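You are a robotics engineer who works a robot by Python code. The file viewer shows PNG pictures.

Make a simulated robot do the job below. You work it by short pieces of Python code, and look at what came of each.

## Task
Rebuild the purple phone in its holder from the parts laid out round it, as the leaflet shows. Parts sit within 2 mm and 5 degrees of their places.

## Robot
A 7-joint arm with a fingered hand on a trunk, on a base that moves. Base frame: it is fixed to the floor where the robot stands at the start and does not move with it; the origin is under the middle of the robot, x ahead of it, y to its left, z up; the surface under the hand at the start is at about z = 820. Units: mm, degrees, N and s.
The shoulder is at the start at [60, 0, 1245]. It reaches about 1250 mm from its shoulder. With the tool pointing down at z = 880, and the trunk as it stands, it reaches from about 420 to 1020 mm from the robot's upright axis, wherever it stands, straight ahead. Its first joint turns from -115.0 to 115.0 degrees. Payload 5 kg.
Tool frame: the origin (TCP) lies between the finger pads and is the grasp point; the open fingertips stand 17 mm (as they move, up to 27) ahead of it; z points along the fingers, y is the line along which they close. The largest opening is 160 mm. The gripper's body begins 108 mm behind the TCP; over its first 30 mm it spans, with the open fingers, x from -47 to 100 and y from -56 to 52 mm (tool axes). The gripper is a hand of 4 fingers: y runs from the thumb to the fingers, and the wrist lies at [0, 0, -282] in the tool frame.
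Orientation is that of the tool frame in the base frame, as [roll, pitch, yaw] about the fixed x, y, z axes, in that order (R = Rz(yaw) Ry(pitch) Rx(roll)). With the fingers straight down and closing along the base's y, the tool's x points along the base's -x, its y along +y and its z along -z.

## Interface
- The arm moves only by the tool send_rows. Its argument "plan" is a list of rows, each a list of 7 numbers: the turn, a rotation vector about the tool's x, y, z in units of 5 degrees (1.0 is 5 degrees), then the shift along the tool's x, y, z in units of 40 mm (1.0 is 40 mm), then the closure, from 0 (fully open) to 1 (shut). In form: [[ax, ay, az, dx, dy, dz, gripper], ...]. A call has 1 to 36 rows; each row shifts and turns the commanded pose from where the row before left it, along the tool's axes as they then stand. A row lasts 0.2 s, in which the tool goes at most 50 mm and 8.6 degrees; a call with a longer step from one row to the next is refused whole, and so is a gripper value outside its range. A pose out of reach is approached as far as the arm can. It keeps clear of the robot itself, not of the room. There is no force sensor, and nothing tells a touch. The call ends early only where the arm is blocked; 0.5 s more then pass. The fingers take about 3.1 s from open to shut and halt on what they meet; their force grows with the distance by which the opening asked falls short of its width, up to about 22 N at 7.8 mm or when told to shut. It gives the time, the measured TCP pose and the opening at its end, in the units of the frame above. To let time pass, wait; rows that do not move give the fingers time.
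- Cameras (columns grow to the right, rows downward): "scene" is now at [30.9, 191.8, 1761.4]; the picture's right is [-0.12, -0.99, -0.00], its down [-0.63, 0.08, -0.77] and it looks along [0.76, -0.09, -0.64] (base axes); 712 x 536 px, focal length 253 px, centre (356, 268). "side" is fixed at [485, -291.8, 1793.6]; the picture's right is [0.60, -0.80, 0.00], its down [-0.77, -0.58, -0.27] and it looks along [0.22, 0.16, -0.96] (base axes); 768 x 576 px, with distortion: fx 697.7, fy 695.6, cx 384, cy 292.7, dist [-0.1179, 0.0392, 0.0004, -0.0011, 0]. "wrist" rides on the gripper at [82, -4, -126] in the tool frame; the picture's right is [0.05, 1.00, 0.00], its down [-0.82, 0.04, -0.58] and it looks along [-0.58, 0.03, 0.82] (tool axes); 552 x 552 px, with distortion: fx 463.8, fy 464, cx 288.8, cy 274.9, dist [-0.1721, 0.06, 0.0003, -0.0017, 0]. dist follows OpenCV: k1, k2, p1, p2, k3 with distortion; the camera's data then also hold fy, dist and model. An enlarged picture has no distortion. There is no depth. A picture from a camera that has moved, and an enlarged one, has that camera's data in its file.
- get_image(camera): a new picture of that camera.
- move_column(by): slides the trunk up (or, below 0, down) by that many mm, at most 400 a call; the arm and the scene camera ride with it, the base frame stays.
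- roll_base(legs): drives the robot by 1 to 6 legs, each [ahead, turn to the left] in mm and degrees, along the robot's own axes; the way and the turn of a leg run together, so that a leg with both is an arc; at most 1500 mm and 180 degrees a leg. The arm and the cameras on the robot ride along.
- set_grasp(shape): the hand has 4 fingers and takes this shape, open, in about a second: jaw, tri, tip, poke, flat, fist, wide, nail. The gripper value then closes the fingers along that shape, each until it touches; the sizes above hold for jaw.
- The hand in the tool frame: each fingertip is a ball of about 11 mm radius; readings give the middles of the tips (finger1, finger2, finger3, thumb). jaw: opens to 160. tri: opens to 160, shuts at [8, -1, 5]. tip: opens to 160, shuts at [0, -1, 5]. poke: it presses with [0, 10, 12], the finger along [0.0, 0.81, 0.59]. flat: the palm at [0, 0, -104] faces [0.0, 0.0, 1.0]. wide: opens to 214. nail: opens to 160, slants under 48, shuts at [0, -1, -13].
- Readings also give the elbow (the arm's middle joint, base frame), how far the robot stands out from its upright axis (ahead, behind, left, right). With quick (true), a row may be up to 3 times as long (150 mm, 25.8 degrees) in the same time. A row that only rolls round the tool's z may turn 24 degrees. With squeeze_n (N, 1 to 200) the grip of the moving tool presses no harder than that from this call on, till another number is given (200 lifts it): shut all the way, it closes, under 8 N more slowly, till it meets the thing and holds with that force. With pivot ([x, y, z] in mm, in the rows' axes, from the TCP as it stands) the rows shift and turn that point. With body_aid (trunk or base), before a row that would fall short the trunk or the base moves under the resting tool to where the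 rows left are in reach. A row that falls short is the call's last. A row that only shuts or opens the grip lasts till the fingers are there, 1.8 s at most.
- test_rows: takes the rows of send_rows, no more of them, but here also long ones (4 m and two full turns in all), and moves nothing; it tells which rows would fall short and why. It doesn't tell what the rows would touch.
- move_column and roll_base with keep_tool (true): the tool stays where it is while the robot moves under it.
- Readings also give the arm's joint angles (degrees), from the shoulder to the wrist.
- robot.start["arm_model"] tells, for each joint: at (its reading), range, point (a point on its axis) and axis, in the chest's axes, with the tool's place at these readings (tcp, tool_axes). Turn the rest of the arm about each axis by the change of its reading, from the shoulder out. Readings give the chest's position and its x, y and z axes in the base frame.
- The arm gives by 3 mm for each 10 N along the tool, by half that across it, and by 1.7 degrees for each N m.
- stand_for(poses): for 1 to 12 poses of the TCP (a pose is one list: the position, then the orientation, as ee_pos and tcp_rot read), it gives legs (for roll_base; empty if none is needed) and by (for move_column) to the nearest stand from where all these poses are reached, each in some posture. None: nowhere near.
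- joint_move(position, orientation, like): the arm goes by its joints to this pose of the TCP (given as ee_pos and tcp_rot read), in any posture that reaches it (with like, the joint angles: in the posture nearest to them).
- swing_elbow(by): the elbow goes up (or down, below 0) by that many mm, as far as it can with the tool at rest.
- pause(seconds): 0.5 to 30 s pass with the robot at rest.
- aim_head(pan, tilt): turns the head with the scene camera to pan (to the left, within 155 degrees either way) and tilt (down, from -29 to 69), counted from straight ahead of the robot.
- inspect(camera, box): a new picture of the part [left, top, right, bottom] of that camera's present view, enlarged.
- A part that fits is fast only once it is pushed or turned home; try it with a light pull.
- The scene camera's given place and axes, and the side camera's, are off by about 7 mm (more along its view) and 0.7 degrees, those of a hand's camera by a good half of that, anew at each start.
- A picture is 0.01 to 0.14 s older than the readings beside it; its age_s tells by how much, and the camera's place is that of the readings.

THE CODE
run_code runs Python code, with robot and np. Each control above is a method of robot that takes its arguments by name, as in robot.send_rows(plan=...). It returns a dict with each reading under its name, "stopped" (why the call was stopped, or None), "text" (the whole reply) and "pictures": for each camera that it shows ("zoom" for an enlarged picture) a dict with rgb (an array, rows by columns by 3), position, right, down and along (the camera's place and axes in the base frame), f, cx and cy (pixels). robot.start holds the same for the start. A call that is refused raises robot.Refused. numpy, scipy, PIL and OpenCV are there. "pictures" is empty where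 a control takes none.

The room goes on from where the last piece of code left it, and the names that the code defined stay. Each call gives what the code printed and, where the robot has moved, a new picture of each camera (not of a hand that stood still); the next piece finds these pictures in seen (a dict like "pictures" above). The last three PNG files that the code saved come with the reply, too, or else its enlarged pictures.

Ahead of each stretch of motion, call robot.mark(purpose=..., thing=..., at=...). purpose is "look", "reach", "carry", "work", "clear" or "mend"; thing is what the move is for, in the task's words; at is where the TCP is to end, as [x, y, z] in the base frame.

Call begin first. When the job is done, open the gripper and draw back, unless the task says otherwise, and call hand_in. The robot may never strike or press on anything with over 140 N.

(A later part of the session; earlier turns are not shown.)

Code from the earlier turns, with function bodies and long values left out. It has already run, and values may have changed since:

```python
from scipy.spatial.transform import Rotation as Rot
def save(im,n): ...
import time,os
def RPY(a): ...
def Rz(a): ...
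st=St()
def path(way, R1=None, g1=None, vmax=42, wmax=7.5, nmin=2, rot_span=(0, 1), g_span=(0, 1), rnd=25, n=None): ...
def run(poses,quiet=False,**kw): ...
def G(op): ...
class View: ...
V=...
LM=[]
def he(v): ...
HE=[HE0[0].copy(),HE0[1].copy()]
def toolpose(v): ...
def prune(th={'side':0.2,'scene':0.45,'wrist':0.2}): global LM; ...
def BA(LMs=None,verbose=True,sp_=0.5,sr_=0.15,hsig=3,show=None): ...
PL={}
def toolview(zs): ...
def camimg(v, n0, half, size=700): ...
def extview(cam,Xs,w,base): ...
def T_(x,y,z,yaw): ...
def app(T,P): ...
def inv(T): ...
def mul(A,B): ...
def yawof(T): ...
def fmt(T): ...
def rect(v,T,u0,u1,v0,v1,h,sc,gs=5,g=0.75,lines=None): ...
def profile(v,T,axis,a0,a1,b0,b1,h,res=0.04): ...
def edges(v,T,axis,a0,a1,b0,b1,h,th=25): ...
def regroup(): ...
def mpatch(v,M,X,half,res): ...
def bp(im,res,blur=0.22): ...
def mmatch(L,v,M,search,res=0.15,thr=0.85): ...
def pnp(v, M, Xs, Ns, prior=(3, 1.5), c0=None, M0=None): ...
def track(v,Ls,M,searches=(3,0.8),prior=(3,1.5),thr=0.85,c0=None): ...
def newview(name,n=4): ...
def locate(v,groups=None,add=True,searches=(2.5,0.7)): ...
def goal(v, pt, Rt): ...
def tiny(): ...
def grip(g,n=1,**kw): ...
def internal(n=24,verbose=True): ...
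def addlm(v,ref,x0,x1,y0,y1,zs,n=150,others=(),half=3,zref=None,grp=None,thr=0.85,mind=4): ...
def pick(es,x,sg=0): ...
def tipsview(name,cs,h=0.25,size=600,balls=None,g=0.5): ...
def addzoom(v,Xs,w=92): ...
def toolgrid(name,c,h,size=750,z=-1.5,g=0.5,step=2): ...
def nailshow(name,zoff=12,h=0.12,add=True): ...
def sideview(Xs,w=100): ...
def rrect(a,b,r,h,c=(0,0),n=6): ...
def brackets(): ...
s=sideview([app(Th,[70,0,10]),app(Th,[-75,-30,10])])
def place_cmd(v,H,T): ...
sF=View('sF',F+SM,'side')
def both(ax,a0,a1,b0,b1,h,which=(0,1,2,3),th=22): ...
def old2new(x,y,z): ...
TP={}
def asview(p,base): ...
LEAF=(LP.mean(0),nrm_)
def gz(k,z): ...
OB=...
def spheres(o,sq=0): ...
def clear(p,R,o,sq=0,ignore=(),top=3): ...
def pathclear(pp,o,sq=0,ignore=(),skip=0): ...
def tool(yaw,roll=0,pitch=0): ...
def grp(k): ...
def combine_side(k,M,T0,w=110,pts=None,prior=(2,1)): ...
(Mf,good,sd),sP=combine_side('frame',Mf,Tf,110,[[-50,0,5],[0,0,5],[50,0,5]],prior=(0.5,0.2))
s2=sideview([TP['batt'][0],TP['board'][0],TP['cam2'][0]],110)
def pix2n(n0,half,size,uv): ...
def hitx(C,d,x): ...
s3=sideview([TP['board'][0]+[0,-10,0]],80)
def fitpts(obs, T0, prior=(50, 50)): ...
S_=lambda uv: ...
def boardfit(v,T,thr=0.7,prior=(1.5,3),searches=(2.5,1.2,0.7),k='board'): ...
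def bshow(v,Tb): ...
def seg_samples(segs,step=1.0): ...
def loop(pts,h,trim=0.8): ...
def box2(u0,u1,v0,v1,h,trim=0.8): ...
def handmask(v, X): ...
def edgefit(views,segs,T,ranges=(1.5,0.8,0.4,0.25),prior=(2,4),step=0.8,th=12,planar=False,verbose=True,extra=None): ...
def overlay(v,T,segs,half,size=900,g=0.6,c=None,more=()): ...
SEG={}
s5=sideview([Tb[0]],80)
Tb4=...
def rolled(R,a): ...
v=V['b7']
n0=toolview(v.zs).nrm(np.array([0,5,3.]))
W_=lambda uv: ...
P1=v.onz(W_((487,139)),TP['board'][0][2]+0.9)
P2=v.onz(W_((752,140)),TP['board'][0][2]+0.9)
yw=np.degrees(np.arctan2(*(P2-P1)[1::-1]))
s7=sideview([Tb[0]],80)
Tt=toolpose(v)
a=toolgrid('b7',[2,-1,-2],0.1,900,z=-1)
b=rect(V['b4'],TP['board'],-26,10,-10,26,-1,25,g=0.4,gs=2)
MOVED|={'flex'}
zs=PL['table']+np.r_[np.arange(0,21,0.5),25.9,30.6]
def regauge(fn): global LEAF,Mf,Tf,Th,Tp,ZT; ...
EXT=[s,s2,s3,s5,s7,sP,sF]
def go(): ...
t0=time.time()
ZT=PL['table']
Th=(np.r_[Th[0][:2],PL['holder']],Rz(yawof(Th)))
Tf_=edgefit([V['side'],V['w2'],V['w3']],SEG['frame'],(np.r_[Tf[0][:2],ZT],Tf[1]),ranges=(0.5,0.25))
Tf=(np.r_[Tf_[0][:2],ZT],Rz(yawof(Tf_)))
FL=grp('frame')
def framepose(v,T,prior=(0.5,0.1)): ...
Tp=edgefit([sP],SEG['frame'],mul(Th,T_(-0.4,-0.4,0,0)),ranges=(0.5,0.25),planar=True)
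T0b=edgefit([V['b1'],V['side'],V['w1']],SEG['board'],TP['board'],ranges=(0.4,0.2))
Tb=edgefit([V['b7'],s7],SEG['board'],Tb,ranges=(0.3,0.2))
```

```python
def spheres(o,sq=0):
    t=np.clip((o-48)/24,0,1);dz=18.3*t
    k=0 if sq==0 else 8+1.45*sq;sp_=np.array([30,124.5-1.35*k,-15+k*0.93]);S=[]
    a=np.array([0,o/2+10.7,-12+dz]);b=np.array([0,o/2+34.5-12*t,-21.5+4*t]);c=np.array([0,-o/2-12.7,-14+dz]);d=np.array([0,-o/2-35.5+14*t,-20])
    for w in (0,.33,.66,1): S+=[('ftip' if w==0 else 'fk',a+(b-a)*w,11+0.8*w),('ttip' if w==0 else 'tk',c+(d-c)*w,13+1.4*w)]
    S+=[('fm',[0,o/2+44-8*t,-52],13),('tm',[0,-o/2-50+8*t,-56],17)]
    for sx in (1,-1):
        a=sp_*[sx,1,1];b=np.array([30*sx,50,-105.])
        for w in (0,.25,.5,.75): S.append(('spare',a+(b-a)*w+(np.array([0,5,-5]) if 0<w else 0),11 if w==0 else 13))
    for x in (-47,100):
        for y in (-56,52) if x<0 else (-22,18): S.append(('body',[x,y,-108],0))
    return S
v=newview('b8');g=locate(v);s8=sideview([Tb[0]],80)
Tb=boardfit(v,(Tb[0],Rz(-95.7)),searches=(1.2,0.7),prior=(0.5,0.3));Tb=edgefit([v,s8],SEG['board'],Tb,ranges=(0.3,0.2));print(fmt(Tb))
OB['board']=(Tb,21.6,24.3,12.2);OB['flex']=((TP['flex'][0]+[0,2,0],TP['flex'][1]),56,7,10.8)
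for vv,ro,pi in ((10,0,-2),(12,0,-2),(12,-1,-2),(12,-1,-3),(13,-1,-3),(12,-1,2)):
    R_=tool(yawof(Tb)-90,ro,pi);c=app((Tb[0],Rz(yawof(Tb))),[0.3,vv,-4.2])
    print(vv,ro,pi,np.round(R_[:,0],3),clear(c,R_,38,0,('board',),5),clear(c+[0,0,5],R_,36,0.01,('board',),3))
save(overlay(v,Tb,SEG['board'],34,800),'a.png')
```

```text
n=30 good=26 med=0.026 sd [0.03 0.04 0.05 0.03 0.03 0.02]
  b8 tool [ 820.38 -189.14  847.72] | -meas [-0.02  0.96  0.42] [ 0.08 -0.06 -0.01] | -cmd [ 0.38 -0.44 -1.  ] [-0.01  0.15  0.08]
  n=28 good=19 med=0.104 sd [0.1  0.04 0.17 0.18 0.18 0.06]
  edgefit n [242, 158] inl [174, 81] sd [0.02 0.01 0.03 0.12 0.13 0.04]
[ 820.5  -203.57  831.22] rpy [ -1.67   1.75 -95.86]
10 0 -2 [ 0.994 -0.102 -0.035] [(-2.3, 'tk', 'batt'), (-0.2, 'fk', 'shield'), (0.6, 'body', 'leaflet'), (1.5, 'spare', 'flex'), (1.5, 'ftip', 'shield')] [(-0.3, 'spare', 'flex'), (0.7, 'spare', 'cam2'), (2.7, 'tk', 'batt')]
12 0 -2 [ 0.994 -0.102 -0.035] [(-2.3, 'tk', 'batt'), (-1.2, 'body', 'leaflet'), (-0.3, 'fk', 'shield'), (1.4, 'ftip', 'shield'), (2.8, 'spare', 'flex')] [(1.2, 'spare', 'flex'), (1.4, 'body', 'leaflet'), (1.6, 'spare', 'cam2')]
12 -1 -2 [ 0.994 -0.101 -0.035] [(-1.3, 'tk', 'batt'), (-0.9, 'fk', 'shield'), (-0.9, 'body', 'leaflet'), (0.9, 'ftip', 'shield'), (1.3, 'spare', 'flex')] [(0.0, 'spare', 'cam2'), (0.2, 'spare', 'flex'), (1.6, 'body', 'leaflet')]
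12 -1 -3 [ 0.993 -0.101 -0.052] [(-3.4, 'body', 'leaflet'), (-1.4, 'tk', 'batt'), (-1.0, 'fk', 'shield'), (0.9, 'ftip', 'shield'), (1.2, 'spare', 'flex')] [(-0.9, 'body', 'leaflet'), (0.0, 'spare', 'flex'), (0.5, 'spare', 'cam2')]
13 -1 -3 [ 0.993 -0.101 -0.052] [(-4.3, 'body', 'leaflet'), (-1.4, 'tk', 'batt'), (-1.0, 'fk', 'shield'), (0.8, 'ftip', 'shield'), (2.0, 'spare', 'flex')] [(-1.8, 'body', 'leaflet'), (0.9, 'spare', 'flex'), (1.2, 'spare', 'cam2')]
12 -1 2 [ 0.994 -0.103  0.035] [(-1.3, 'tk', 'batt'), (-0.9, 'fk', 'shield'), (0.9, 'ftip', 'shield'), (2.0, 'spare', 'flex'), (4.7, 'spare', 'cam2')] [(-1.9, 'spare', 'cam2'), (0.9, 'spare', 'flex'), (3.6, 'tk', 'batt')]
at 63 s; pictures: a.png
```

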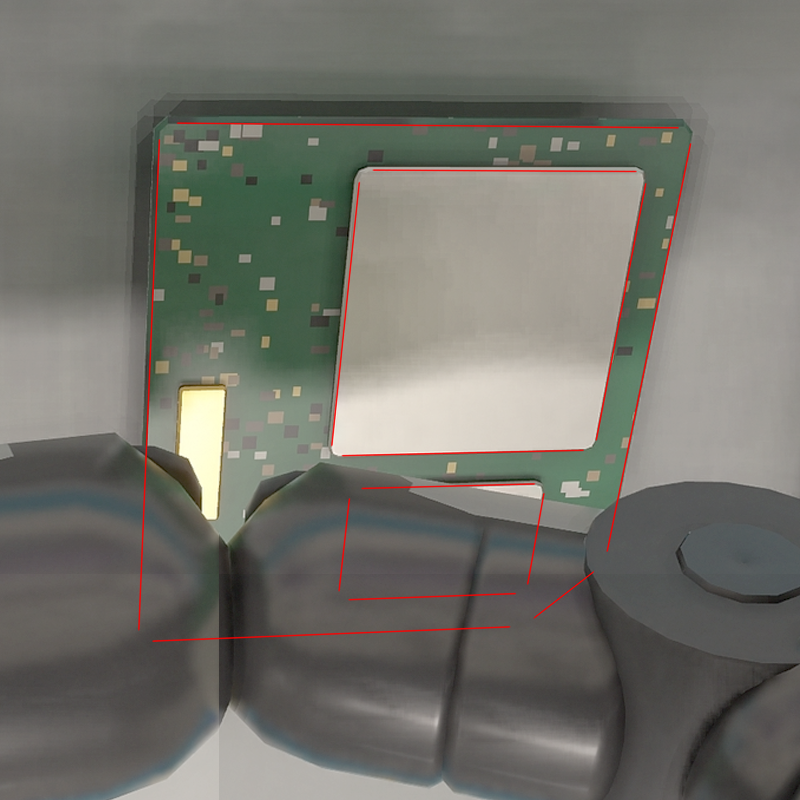

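```python
Tbl=(np.r_[Tb[0][:2],831.36],Rz(yawof(Tb)))
R_=tool(yawof(Tb)-90,-0.5,1.5);c=app(Tbl,[0.3,12.3,-4.2]);print(clear(c,R_,38,0,('board',),5),clear(c+[0,0,5],R_,36,0.01,('board',),3))
pc,Rc=goal(v,c,R_);pc[2]=c[2]+0.4
robot.mark(purpose='mend',thing='main board',at=[float(a) for a in c])
pp=path([pc+[0,0,11],pc+[0,0,1.5]],Rc,G(38.5),vmax=5.5,g_span=(0,0.05),rot_span=(0,0.65),rnd=6);print(len(pp))
r=run(pp)
v=newview('b9');g=locate(v);Tt=toolpose(v)
Tb=boardfit(v,Tb,searches=(1.5,0.7),prior=(0.5,1));Tb=edgefit([v],SEG['board'],Tb,ranges=(0.3,0.2));print(fmt(Tb))
for P in ([21.6,12.3,0],[-21.6,12.3,0]): print(np.round(app(mul(inv(Tt),Tb),P),2))
save(nailshow('b9',10.7),'a.png')
```

```text
[(-1.7, 'tk', 'batt'), (-0.5, 'fk', 'shield'), (1.2, 'ftip', 'shield'), (3.0, 'spare', 'flex'), (5.7, 'spare', 'cam2')] [(-0.6, 'spare', 'cam2'), (1.7, 'spare', 'flex'), (3.3, 'tk', 'batt')]
9
t 65.2 stop None pos [ 833.2 -205.8  827.6] d [ 0.88 -1.12 -1.46] drot [-0.11  0.16  0.05] open 38.0 
 tips [[29.2, 124.1, -14.0], [0.4, 28.9, -11.8], [-30.0, 123.7, -14.4], [0.1, -32.0, -14.0]] J [0.2, 65.7, -25.0, 77.5, 35.3, 43.1, 58.1]
  n=30 good=27 med=0.049 sd [0.03 0.02 0.05 0.02 0.02 0.01]
  b9 tool [ 831.83 -205.33  828.5 ] | -meas [-1.37  0.47  0.9 ] [ 0.03 -0.05  0.12] | -cmd [-0.49 -0.66 -0.56] [-0.08  0.11  0.17]
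  n=44 good=38 med=0.042 sd [0.06 0.01 0.08 0.09 0.09 0.05]
  edgefit n [331] inl [275] sd [0.05 0.01 0.07 0.1  0.07 0.04]
[ 820.35 -203.51  831.06] rpy [ -2.01   2.01 -95.77]
[ 0.73 20.9  -1.52]
[  0.75 -22.28  -2.7 ]
grid z -1.0
at 65 s; pictures: scene, wrist, side, a.png
```

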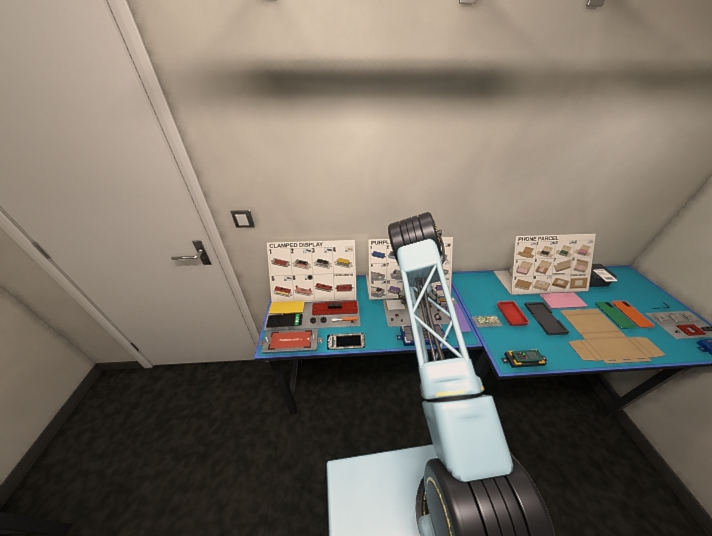

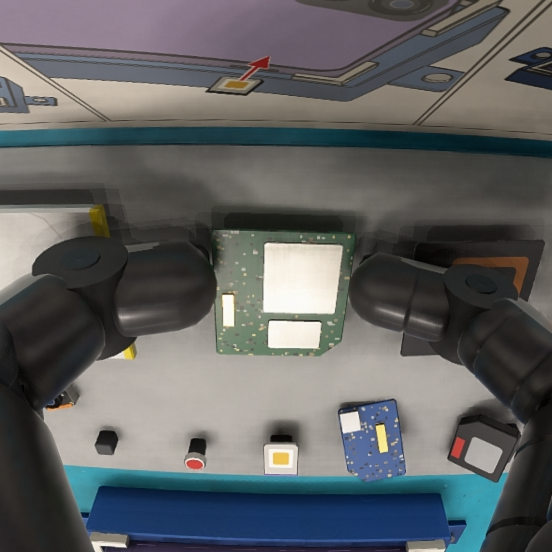

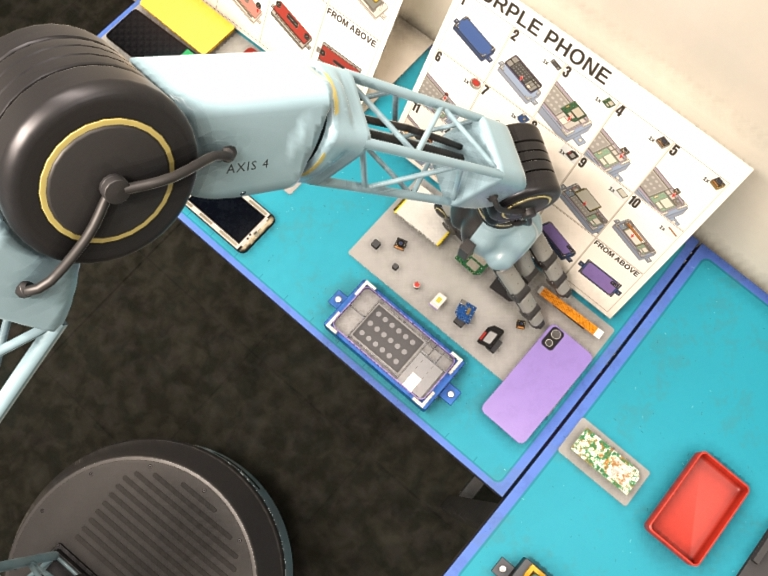

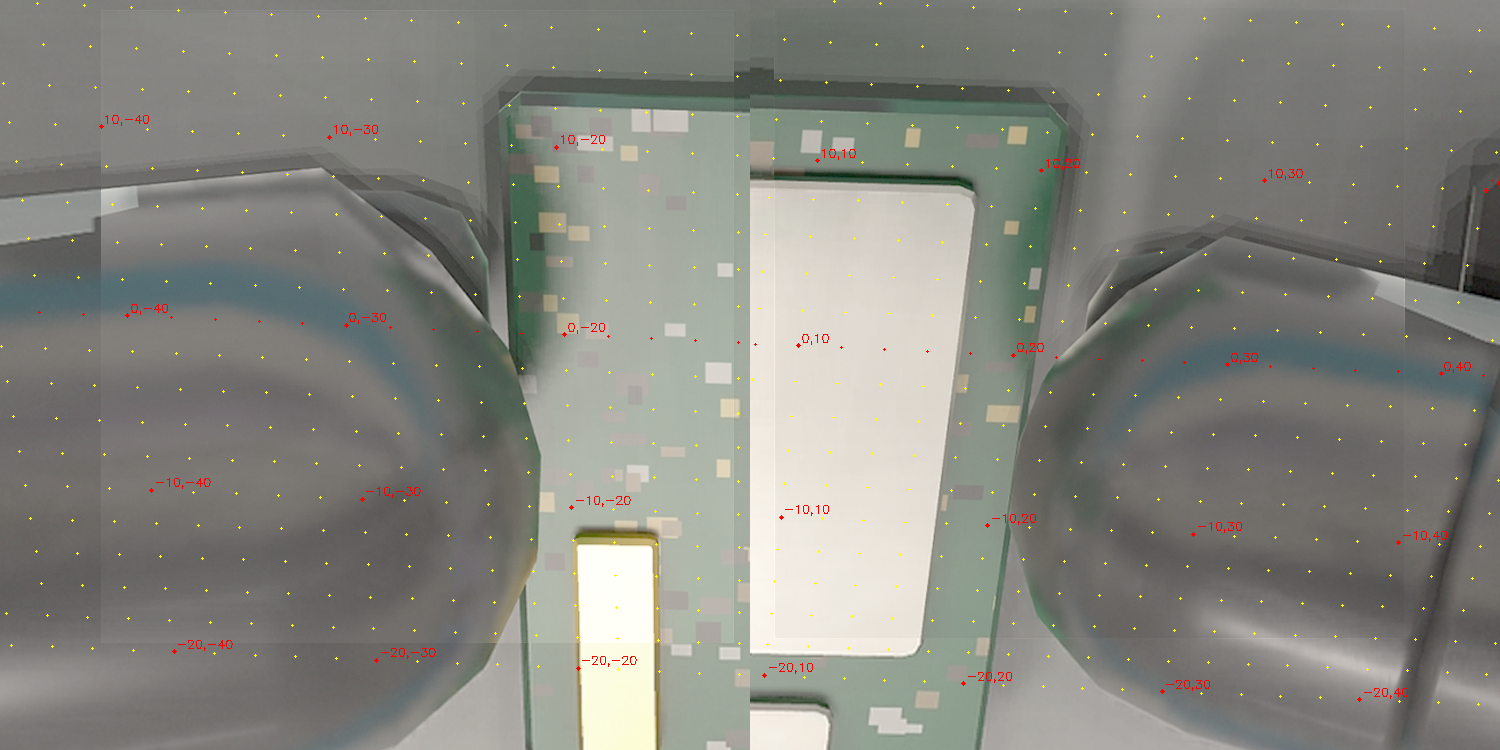

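```python
ims=[rect(V[k],TP['shield'],-30,30,-40,40,0,9,g=0.35) for k in ('w1','b1','b9')]
ims2=[rect(V[k],TP['board'],-30,30,-40,40,0,9,g=0.35) for k in ('w1','b1')]+[rect(V['sc0'],TP['shield'],-30,30,-40,40,0,9,g=0.35)]
save(np.vstack([np.hstack(ims),np.hstack(ims2)]),'a.png')
```

```text
at 65 s; pictures: a.png
```

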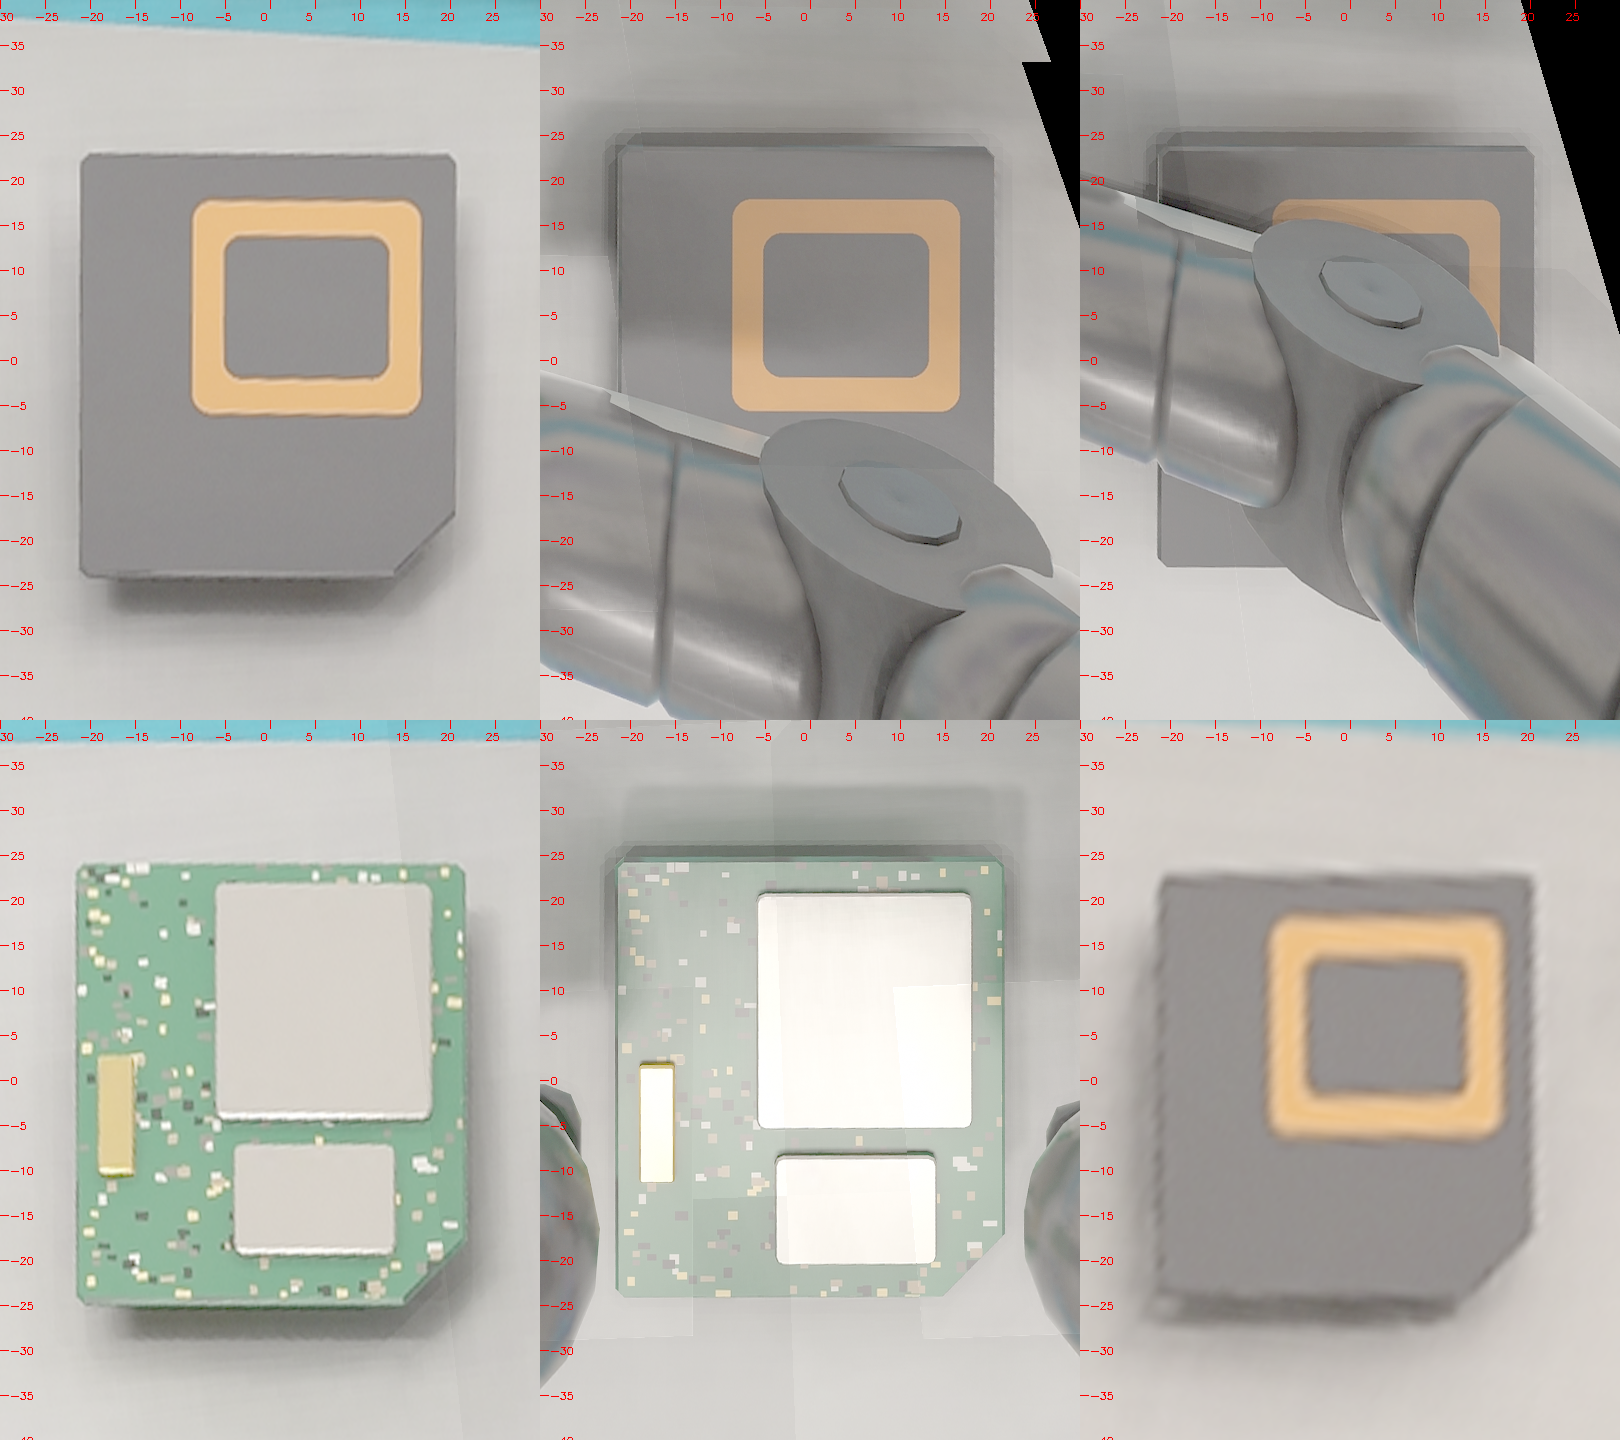

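```python
p0=st.p+st.R@np.array([0,-0.7,0])+[0,0,-2.4]
r=run([(st.p+(p0-st.p)*0.6,st.R,st.g),(p0,st.R,st.g)])
v=newview('b10');g=locate(v,groups=('static','sub','sim','spk','motor','cam1'));Tt=toolpose(v)
Tb=boardfit(v,Tb,searches=(1.5,0.7),prior=(0.5,1));Tb=edgefit([v],SEG['board'],Tb,ranges=(0.3,0.2));print(fmt(Tb))
for P in ([21.6,12.3,0],[-21.6,12.3,0]): print(np.round(app(mul(inv(Tt),Tb),P),2))
save(nailshow('b10',10.7),'a.png')
```

```text
t 66.0 stop None pos [ 832.2 -204.5  827. ] d [-0.19 -0.52  0.33] drot [-0.    0.25  0.16] open 38.0 
 tips [[29.2, 124.1, -14.0], [0.4, 28.9, -11.8], [-30.0, 123.7, -14.4], [0.1, -32.0, -14.0]] J [0.2, 65.7, -24.8, 77.6, 35.4, 43.0, 58.0]
  n=27 good=24 med=0.029 sd [0.06 0.03 0.07 0.02 0.03 0.02]
  b10 tool [ 831.39 -204.2   826.85] | -meas [-0.81  0.3  -0.15] [ 0.07 -0.15  0.02] | -cmd [-1.   -0.22  0.18] [0.07 0.1  0.17]
  n=43 good=33 med=0.039 sd [0.07 0.01 0.09 0.09 0.09 0.04]
  edgefit n [332] inl [275] sd [0.05 0.01 0.07 0.1  0.07 0.04]
[ 820.32 -203.49  831.01] rpy [ -2.06   2.04 -95.76]
[ 1.29 21.94 -3.14]
[  1.32 -21.25  -4.24]
grid z -1.0
at 66 s; pictures: scene, wrist, side, a.png
```

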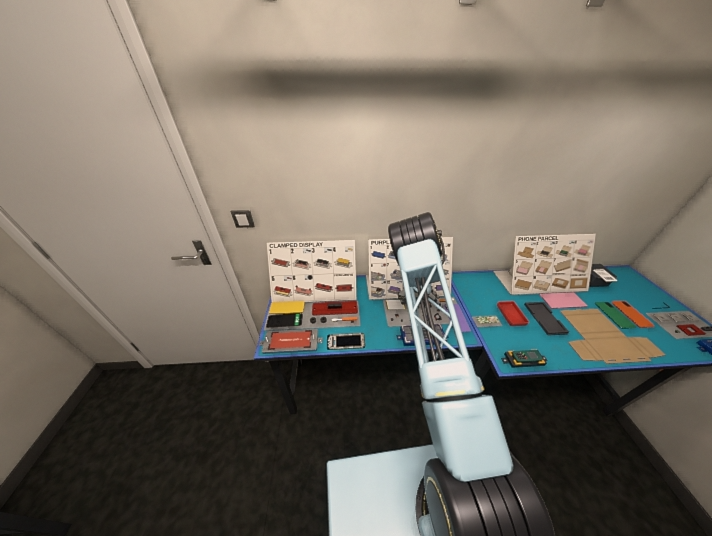

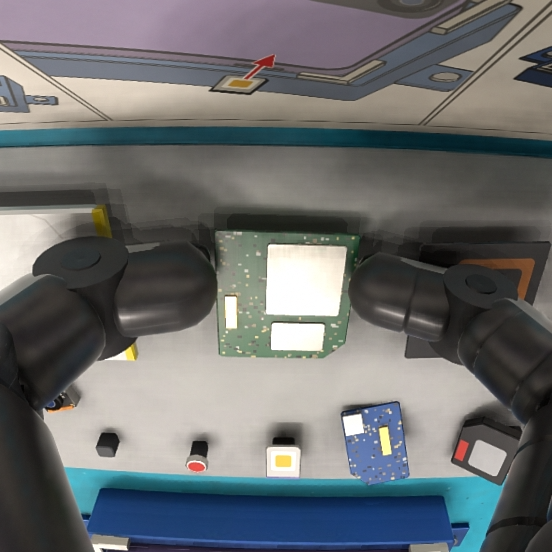

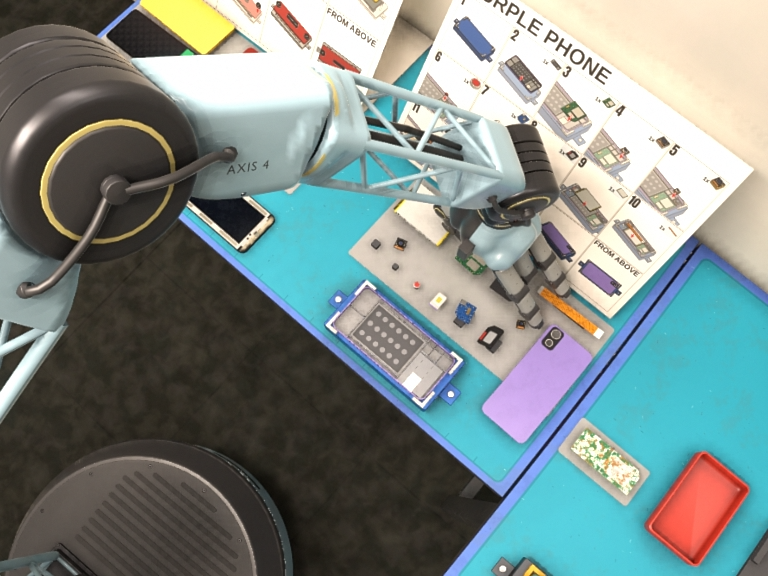

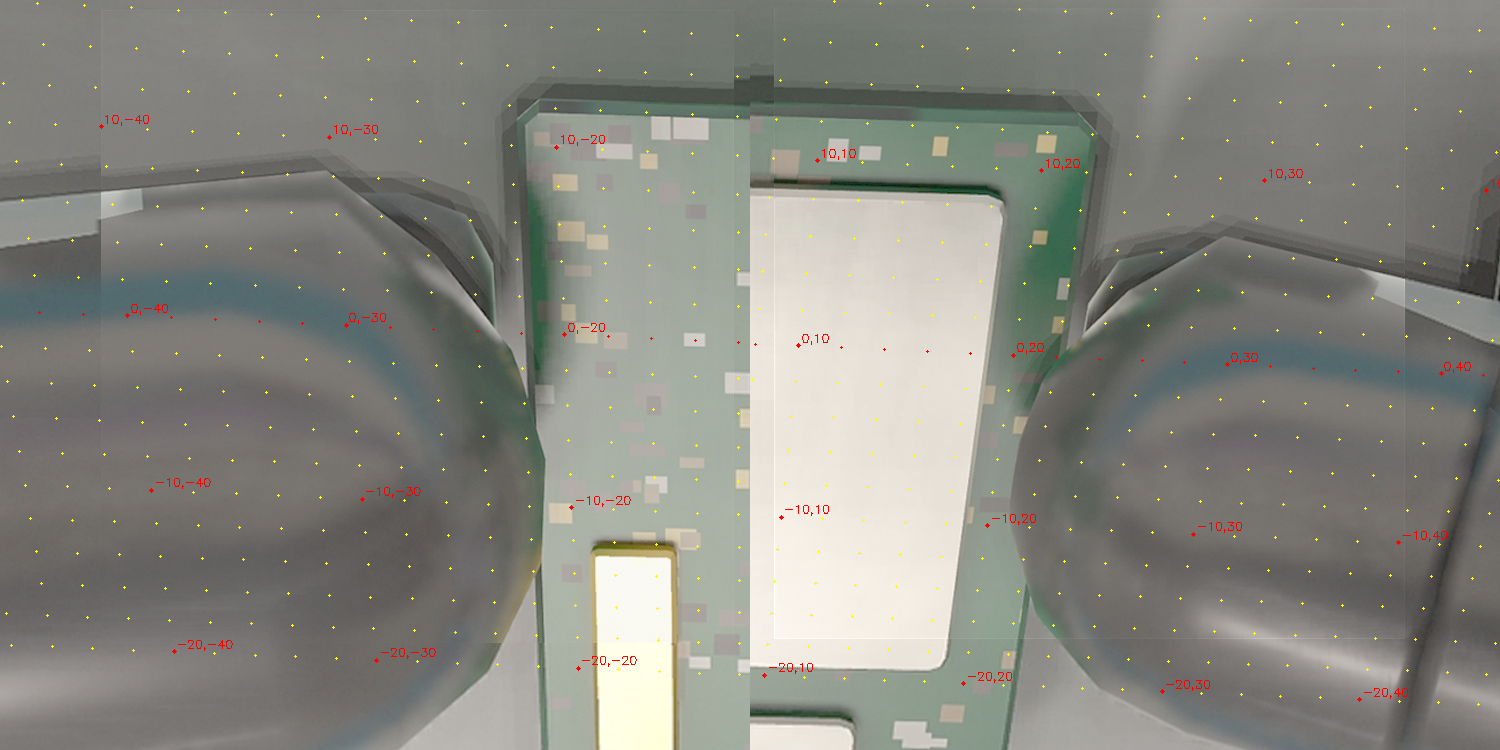

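```python
import inspect as _i
print(st.p, st.g, list(V.keys()))
print({k:fmt(TP[k]) for k in TP})
print(MOVED)
print(OB)
tiny()
```

```text
[ 832.39480263 -203.98150331  826.66642648] 0.759375 ['side', 'sc0', 'w0', 'w1', 'w2', 'w3', 'w4', 'w5', 'w6', 'w7', 'w8', 'w9', 'w10', 'w11', 'n1', 'n2', 'n3', 'n4', 'n5', 'n6', 'n7', 'n8', 'n9', 'n10', 'n11', 'b1', 'b2', 'b3', 'b4', 'b5', 'b6', 'b7', 'b8', 'b9', 'b10']
{'board': '[ 819.06 -203.45  831.36] rpy [  0.     0.   -94.16]', 'shield': '[ 815.98 -266.04  831.45] rpy [  0.     0.   -90.71]', 'batt': '[ 829.5  -108.33  835.05] rpy [  0.     0.   -92.51]', 'flex': '[ 831.57 -361.44  831.24] rpy [  0.     0.   -93.81]', 'sim': '[ 732.29 -198.11  831.96] rpy [  0.     0.   -92.51]', 'back': '[ 720.29 -377.27  831.16] rpy [ 0.    0.   -4.41]', 'cam1': '[ 770.79 -104.07  827.06] rpy [  0.     0.   -79.01]', 'cam2': '[ 776.09 -311.74  827.05] rpy [  0.     0.   -62.01]', 'motor': '[ 733.12 -160.06  833.06] rpy [  0.     0.   -93.81]'}
{'under', 'flex', 'board', 'batt', 'frame'}
{'holder': ((array([ 643.34984502, -185.79941723,  846.35056813]), array([[-0.06722572,  0.99773779,  0.        ],
       [-0.99773779, -0.06722572,  0.        ],
       [ 0.        ,  0.        ,  1.        ]])), 91, 43.2, 25.9), 'brk': ((array([ 643.34984502, -185.79941723,  846.35056813]), array([[-0.06722572,  0.99773779,  0.        ],
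       [-0.99773779, -0.06722572,  0.        ],
       [ 0.        ,  0.        ,  1.        ]])), 87, 43, 30.6), 'frame': ((array([ 643.34984502, -185.79941723,  846.35056813]), array([[-0.06722572,  0.99773779,  0.        ],
       [-0.99773779, -0.06722572,  0.        ],
       [ 0.        ,  0.        ,  1.        ]])), 82.4, 38.4, 35.3), 'board': ((array([ 820.50029815, -203.56753079,  831.21912165]), array([[-0.10209473,  0.99443646,  0.02593823],
       [-0.994306  , -0.10121163, -0.03334337],
       [-0.03053261, -0.02919472,  0.99910732]])), 21.6, 24.3, 12.2), 'shield': ((array([ 816.25261239, -265.66612668,  831.3351311 ]), array([[-0.012217  ,  0.99992537,  0.        ],
       [-0.99992537, -0.012217  , -0.        ],
       [-0.        ,  0.        ,  1.        ]])), 21.5, 24, 11), 'batt': ((array([ 829.75198622, -107.95401986,  834.9351311 ]), array([[-0.04361939,  0.99904822,  0.        ],
       [-0.99904822, -0.04361939, -0.        ],
       [-0.        ,  0.        ,  1.        ]])), 44, 31, 14.6), 'flex': ((array([ 831.56563653, -359.4388706 ,  831.24000748]), array([[-0.0664187 ,  0.99779184,  0.        ],
       [-0.99779184, -0.0664187 , -0.        ],
       [-0.        ,  0.        ,  1.        ]])), 56, 7, 10.8), 'sim': ((array([ 732.55064664, -197.74269677,  831.8351311 ]), array([[-0.04361939,  0.99904822,  0.        ],
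       [-0.99904822, -0.04361939, -0.        ],
       [-0.        ,  0.        ,  1.        ]])), 8, 12.3, 11.7), 'back': ((array([ 720.57903209, -376.90902952,  831.0351311 ]), array([[ 0.99705275,  0.07671903,  0.        ],
       [-0.07671903,  0.99705275, -0.        ],
       [-0.        ,  0.        ,  1.        ]])), 82, 38, 11.7), 'cam1': ((array([ 771.03848867, -103.70160683,  826.9351311 ]), array([[ 0.190809  ,  0.98162718,  0.        ],
       [-0.98162718,  0.190809  , -0.        ],
       [-0.        ,  0.        ,  1.        ]])), 8, 8, 9.7), 'cam2': ((array([ 776.37355364, -311.36811184,  826.9351311 ]), array([[ 0.46947156,  0.88294759,  0.        ],
       [-0.88294759,  0.46947156, -0.        ],
       [-0.        ,  0.        ,  1.        ]])), 6, 6, 9.7), 'motor': ((array([ 733.37951856, -159.69700295,  832.9351311 ]), array([[-0.0662739 ,  0.99780147,  0.        ],
       [-0.99780147, -0.0662739 , -0.        ],
       [-0.        ,  0.        ,  1.        ]])), 5, 5, 13), 'sub': ((array([ 744., -237.,    0.]), array([[ 0.,  1.,  0.],
       [-1.,  0., -0.],
       [-0.,  0.,  1.]])), 15, 20, 17), 'spk': ((array([ 736., -288.,    0.]), array([[ 0.,  1.,  0.],
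       [-1.,  0., -0.],
       [-0.,  0.,  1.]])), 16, 19, 20), 'st1': ((array([750., -75.,   0.]), array([[ 0.,  1.,  0.],
       [-1.,  0., -0.],
       [-0.,  0.,  1.]])), 6, 6.5, 9.9), 'st2': ((array([ 739., -118.,    0.]), array([[ 0.,  1.,  0.],
       [-1.,  0., -0.],
       [-0.,  0.,  1.]])), 4.5, 5, 9.9), 'other': ((array([657., 150.,   0.]), array([[-0.0662739 ,  0.99780147,  0.        ],
       [-0.99780147, -0.0662739 , -0.        ],
       [-0.        ,  0.        ,  1.        ]])), 80, 40, 9)}
at 66 s; pictures: t.png
```

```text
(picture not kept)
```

```python
tiny()
```

```text
at 66 s; pictures: t.png
```

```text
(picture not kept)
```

```python
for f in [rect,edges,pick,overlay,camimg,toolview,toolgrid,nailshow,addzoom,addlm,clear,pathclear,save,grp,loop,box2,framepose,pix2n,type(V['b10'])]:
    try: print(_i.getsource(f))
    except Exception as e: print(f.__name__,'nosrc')
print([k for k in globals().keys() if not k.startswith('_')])
tiny()
```

```text
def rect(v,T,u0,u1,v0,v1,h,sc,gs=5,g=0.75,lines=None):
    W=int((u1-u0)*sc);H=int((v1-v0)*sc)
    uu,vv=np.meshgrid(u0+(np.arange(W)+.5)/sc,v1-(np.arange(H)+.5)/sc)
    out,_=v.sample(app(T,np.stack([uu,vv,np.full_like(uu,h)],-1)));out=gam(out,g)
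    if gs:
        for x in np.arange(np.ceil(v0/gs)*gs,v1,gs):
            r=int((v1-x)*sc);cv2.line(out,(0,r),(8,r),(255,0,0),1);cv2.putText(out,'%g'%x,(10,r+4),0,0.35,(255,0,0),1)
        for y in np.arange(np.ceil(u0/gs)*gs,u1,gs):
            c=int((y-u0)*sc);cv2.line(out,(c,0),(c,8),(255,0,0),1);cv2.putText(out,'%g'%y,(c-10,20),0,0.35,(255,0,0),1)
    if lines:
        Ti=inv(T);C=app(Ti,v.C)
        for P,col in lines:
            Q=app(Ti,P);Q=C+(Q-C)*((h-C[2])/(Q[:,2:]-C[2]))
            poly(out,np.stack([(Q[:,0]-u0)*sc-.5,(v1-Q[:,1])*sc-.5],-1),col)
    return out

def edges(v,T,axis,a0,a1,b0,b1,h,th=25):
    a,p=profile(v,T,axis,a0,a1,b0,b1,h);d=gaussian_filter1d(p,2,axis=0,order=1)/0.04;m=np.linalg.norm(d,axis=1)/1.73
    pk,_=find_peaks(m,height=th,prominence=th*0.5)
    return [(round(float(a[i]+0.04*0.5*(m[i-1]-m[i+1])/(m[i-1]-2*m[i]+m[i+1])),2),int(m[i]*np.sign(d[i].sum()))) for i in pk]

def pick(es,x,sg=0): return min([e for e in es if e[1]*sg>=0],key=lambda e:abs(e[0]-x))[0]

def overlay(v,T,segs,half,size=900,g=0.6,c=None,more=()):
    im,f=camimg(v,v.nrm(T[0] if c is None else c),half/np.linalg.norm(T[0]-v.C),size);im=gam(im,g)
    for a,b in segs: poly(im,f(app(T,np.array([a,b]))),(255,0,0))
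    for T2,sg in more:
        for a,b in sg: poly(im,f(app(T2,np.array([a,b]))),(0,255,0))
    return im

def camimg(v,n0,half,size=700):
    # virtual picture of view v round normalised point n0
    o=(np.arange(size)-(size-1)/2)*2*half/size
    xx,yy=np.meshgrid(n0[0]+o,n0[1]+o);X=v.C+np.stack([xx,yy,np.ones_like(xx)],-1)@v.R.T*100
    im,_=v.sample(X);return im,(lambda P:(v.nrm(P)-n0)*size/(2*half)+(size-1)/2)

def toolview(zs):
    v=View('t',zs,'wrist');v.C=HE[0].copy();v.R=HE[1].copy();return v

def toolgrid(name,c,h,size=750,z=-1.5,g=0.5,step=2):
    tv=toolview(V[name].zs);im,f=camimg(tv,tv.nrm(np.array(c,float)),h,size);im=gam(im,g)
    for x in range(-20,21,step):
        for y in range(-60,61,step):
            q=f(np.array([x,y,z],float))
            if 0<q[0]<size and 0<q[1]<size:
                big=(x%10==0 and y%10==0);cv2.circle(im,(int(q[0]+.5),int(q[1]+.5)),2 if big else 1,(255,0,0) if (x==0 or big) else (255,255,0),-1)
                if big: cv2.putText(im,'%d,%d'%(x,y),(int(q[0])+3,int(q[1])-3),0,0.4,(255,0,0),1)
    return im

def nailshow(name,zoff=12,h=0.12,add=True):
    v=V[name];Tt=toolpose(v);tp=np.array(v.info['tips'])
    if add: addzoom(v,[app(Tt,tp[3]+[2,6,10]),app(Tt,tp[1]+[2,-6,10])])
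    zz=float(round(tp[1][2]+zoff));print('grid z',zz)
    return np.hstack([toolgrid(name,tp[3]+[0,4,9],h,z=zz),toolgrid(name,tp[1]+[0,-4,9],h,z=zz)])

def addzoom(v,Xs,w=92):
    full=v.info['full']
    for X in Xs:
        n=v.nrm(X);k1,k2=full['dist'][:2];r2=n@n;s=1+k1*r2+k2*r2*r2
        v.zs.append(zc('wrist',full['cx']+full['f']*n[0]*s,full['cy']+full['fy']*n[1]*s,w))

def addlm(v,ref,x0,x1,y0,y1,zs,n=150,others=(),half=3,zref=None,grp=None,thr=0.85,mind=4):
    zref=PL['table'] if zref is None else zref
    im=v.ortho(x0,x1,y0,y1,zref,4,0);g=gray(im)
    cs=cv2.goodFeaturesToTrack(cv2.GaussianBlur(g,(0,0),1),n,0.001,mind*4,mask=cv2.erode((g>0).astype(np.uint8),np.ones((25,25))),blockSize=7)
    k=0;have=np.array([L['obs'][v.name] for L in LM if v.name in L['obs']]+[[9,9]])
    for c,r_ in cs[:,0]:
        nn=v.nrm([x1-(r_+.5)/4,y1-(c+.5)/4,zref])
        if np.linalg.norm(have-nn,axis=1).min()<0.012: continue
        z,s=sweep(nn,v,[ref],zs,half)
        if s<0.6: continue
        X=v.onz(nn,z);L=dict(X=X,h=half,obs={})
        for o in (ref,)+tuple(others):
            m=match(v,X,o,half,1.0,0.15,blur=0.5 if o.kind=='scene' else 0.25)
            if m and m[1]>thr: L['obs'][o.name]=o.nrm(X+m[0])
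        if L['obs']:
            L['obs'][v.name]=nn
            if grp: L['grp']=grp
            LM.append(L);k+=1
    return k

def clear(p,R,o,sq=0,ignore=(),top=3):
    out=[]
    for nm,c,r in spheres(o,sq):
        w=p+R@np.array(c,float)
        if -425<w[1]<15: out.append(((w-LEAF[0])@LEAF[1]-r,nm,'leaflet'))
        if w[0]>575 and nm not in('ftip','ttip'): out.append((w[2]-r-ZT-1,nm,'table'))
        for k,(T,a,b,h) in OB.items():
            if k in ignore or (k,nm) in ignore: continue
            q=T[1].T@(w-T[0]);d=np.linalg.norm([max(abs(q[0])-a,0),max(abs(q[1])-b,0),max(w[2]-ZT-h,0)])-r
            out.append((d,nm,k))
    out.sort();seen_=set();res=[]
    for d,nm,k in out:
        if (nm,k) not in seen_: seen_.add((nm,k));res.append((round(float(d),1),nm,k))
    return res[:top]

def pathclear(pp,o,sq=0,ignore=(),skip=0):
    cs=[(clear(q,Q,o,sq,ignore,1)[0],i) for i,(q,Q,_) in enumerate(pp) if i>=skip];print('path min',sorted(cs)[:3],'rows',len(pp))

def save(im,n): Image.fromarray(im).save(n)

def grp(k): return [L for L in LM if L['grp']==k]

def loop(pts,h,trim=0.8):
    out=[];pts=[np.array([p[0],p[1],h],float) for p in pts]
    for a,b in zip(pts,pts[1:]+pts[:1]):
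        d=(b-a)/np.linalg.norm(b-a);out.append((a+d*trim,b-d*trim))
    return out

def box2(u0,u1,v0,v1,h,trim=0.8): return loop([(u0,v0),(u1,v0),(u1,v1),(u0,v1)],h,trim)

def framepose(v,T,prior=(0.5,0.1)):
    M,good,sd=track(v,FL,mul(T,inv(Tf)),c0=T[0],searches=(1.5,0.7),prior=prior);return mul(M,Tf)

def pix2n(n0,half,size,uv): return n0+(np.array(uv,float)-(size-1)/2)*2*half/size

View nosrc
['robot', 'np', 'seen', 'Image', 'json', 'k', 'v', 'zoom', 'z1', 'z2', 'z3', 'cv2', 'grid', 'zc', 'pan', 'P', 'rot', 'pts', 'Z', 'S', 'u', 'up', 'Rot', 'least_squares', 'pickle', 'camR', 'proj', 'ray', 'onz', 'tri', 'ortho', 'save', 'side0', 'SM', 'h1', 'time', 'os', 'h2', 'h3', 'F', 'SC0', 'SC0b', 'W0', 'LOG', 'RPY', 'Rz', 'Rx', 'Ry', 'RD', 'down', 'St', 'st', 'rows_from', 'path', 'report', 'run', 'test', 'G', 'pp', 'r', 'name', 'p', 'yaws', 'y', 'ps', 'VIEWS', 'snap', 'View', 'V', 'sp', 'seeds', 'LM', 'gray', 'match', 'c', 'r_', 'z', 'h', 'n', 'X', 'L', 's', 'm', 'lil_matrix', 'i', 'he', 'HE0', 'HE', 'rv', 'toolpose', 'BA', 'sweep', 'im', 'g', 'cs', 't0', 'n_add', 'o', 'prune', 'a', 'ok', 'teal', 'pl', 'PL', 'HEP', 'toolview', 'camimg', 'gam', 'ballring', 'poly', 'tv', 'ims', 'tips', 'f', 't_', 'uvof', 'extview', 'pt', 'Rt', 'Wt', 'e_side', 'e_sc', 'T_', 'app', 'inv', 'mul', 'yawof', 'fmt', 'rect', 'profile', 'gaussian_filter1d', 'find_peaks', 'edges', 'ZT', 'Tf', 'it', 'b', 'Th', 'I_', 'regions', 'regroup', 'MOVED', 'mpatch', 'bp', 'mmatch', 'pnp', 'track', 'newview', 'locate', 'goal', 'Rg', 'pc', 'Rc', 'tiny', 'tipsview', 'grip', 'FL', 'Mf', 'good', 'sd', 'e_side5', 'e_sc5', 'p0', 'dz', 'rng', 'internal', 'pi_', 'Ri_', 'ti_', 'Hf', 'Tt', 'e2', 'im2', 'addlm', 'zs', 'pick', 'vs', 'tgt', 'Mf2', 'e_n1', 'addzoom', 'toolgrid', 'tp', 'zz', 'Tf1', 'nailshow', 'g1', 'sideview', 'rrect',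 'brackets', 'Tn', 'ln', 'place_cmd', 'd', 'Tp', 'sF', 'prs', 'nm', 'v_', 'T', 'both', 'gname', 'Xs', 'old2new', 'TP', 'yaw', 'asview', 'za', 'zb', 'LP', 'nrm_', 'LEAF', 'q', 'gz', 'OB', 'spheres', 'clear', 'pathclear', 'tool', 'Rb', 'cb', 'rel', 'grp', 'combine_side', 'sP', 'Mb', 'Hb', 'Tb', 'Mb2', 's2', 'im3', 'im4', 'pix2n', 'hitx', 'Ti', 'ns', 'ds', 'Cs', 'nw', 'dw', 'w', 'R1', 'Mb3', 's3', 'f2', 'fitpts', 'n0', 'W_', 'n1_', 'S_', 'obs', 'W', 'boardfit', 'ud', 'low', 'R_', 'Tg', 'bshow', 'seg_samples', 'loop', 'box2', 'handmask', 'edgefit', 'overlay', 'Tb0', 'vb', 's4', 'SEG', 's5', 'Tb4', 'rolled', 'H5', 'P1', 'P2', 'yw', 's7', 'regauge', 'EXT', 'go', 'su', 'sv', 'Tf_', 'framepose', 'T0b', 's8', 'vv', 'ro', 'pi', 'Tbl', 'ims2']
at 66 s; pictures: t.png
```

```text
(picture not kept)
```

```python
print([m for m in dir(View) if not m.startswith('__')])
r=robot.get_image(camera='wrist');save(r['pictures']['wrist']['rgb'],'a.png')
save(V['side'].ortho(580,900,-480,-40,ZT+8,3,0),'b.png')
save(nailshow('b10',add=False),'c.png')
```

```text
['nrm', 'onz', 'ortho', 'patch', 'pics', 'ray', 'sample']
grid z 0.0
at 66 s; pictures: a.png, b.png, c.png
```

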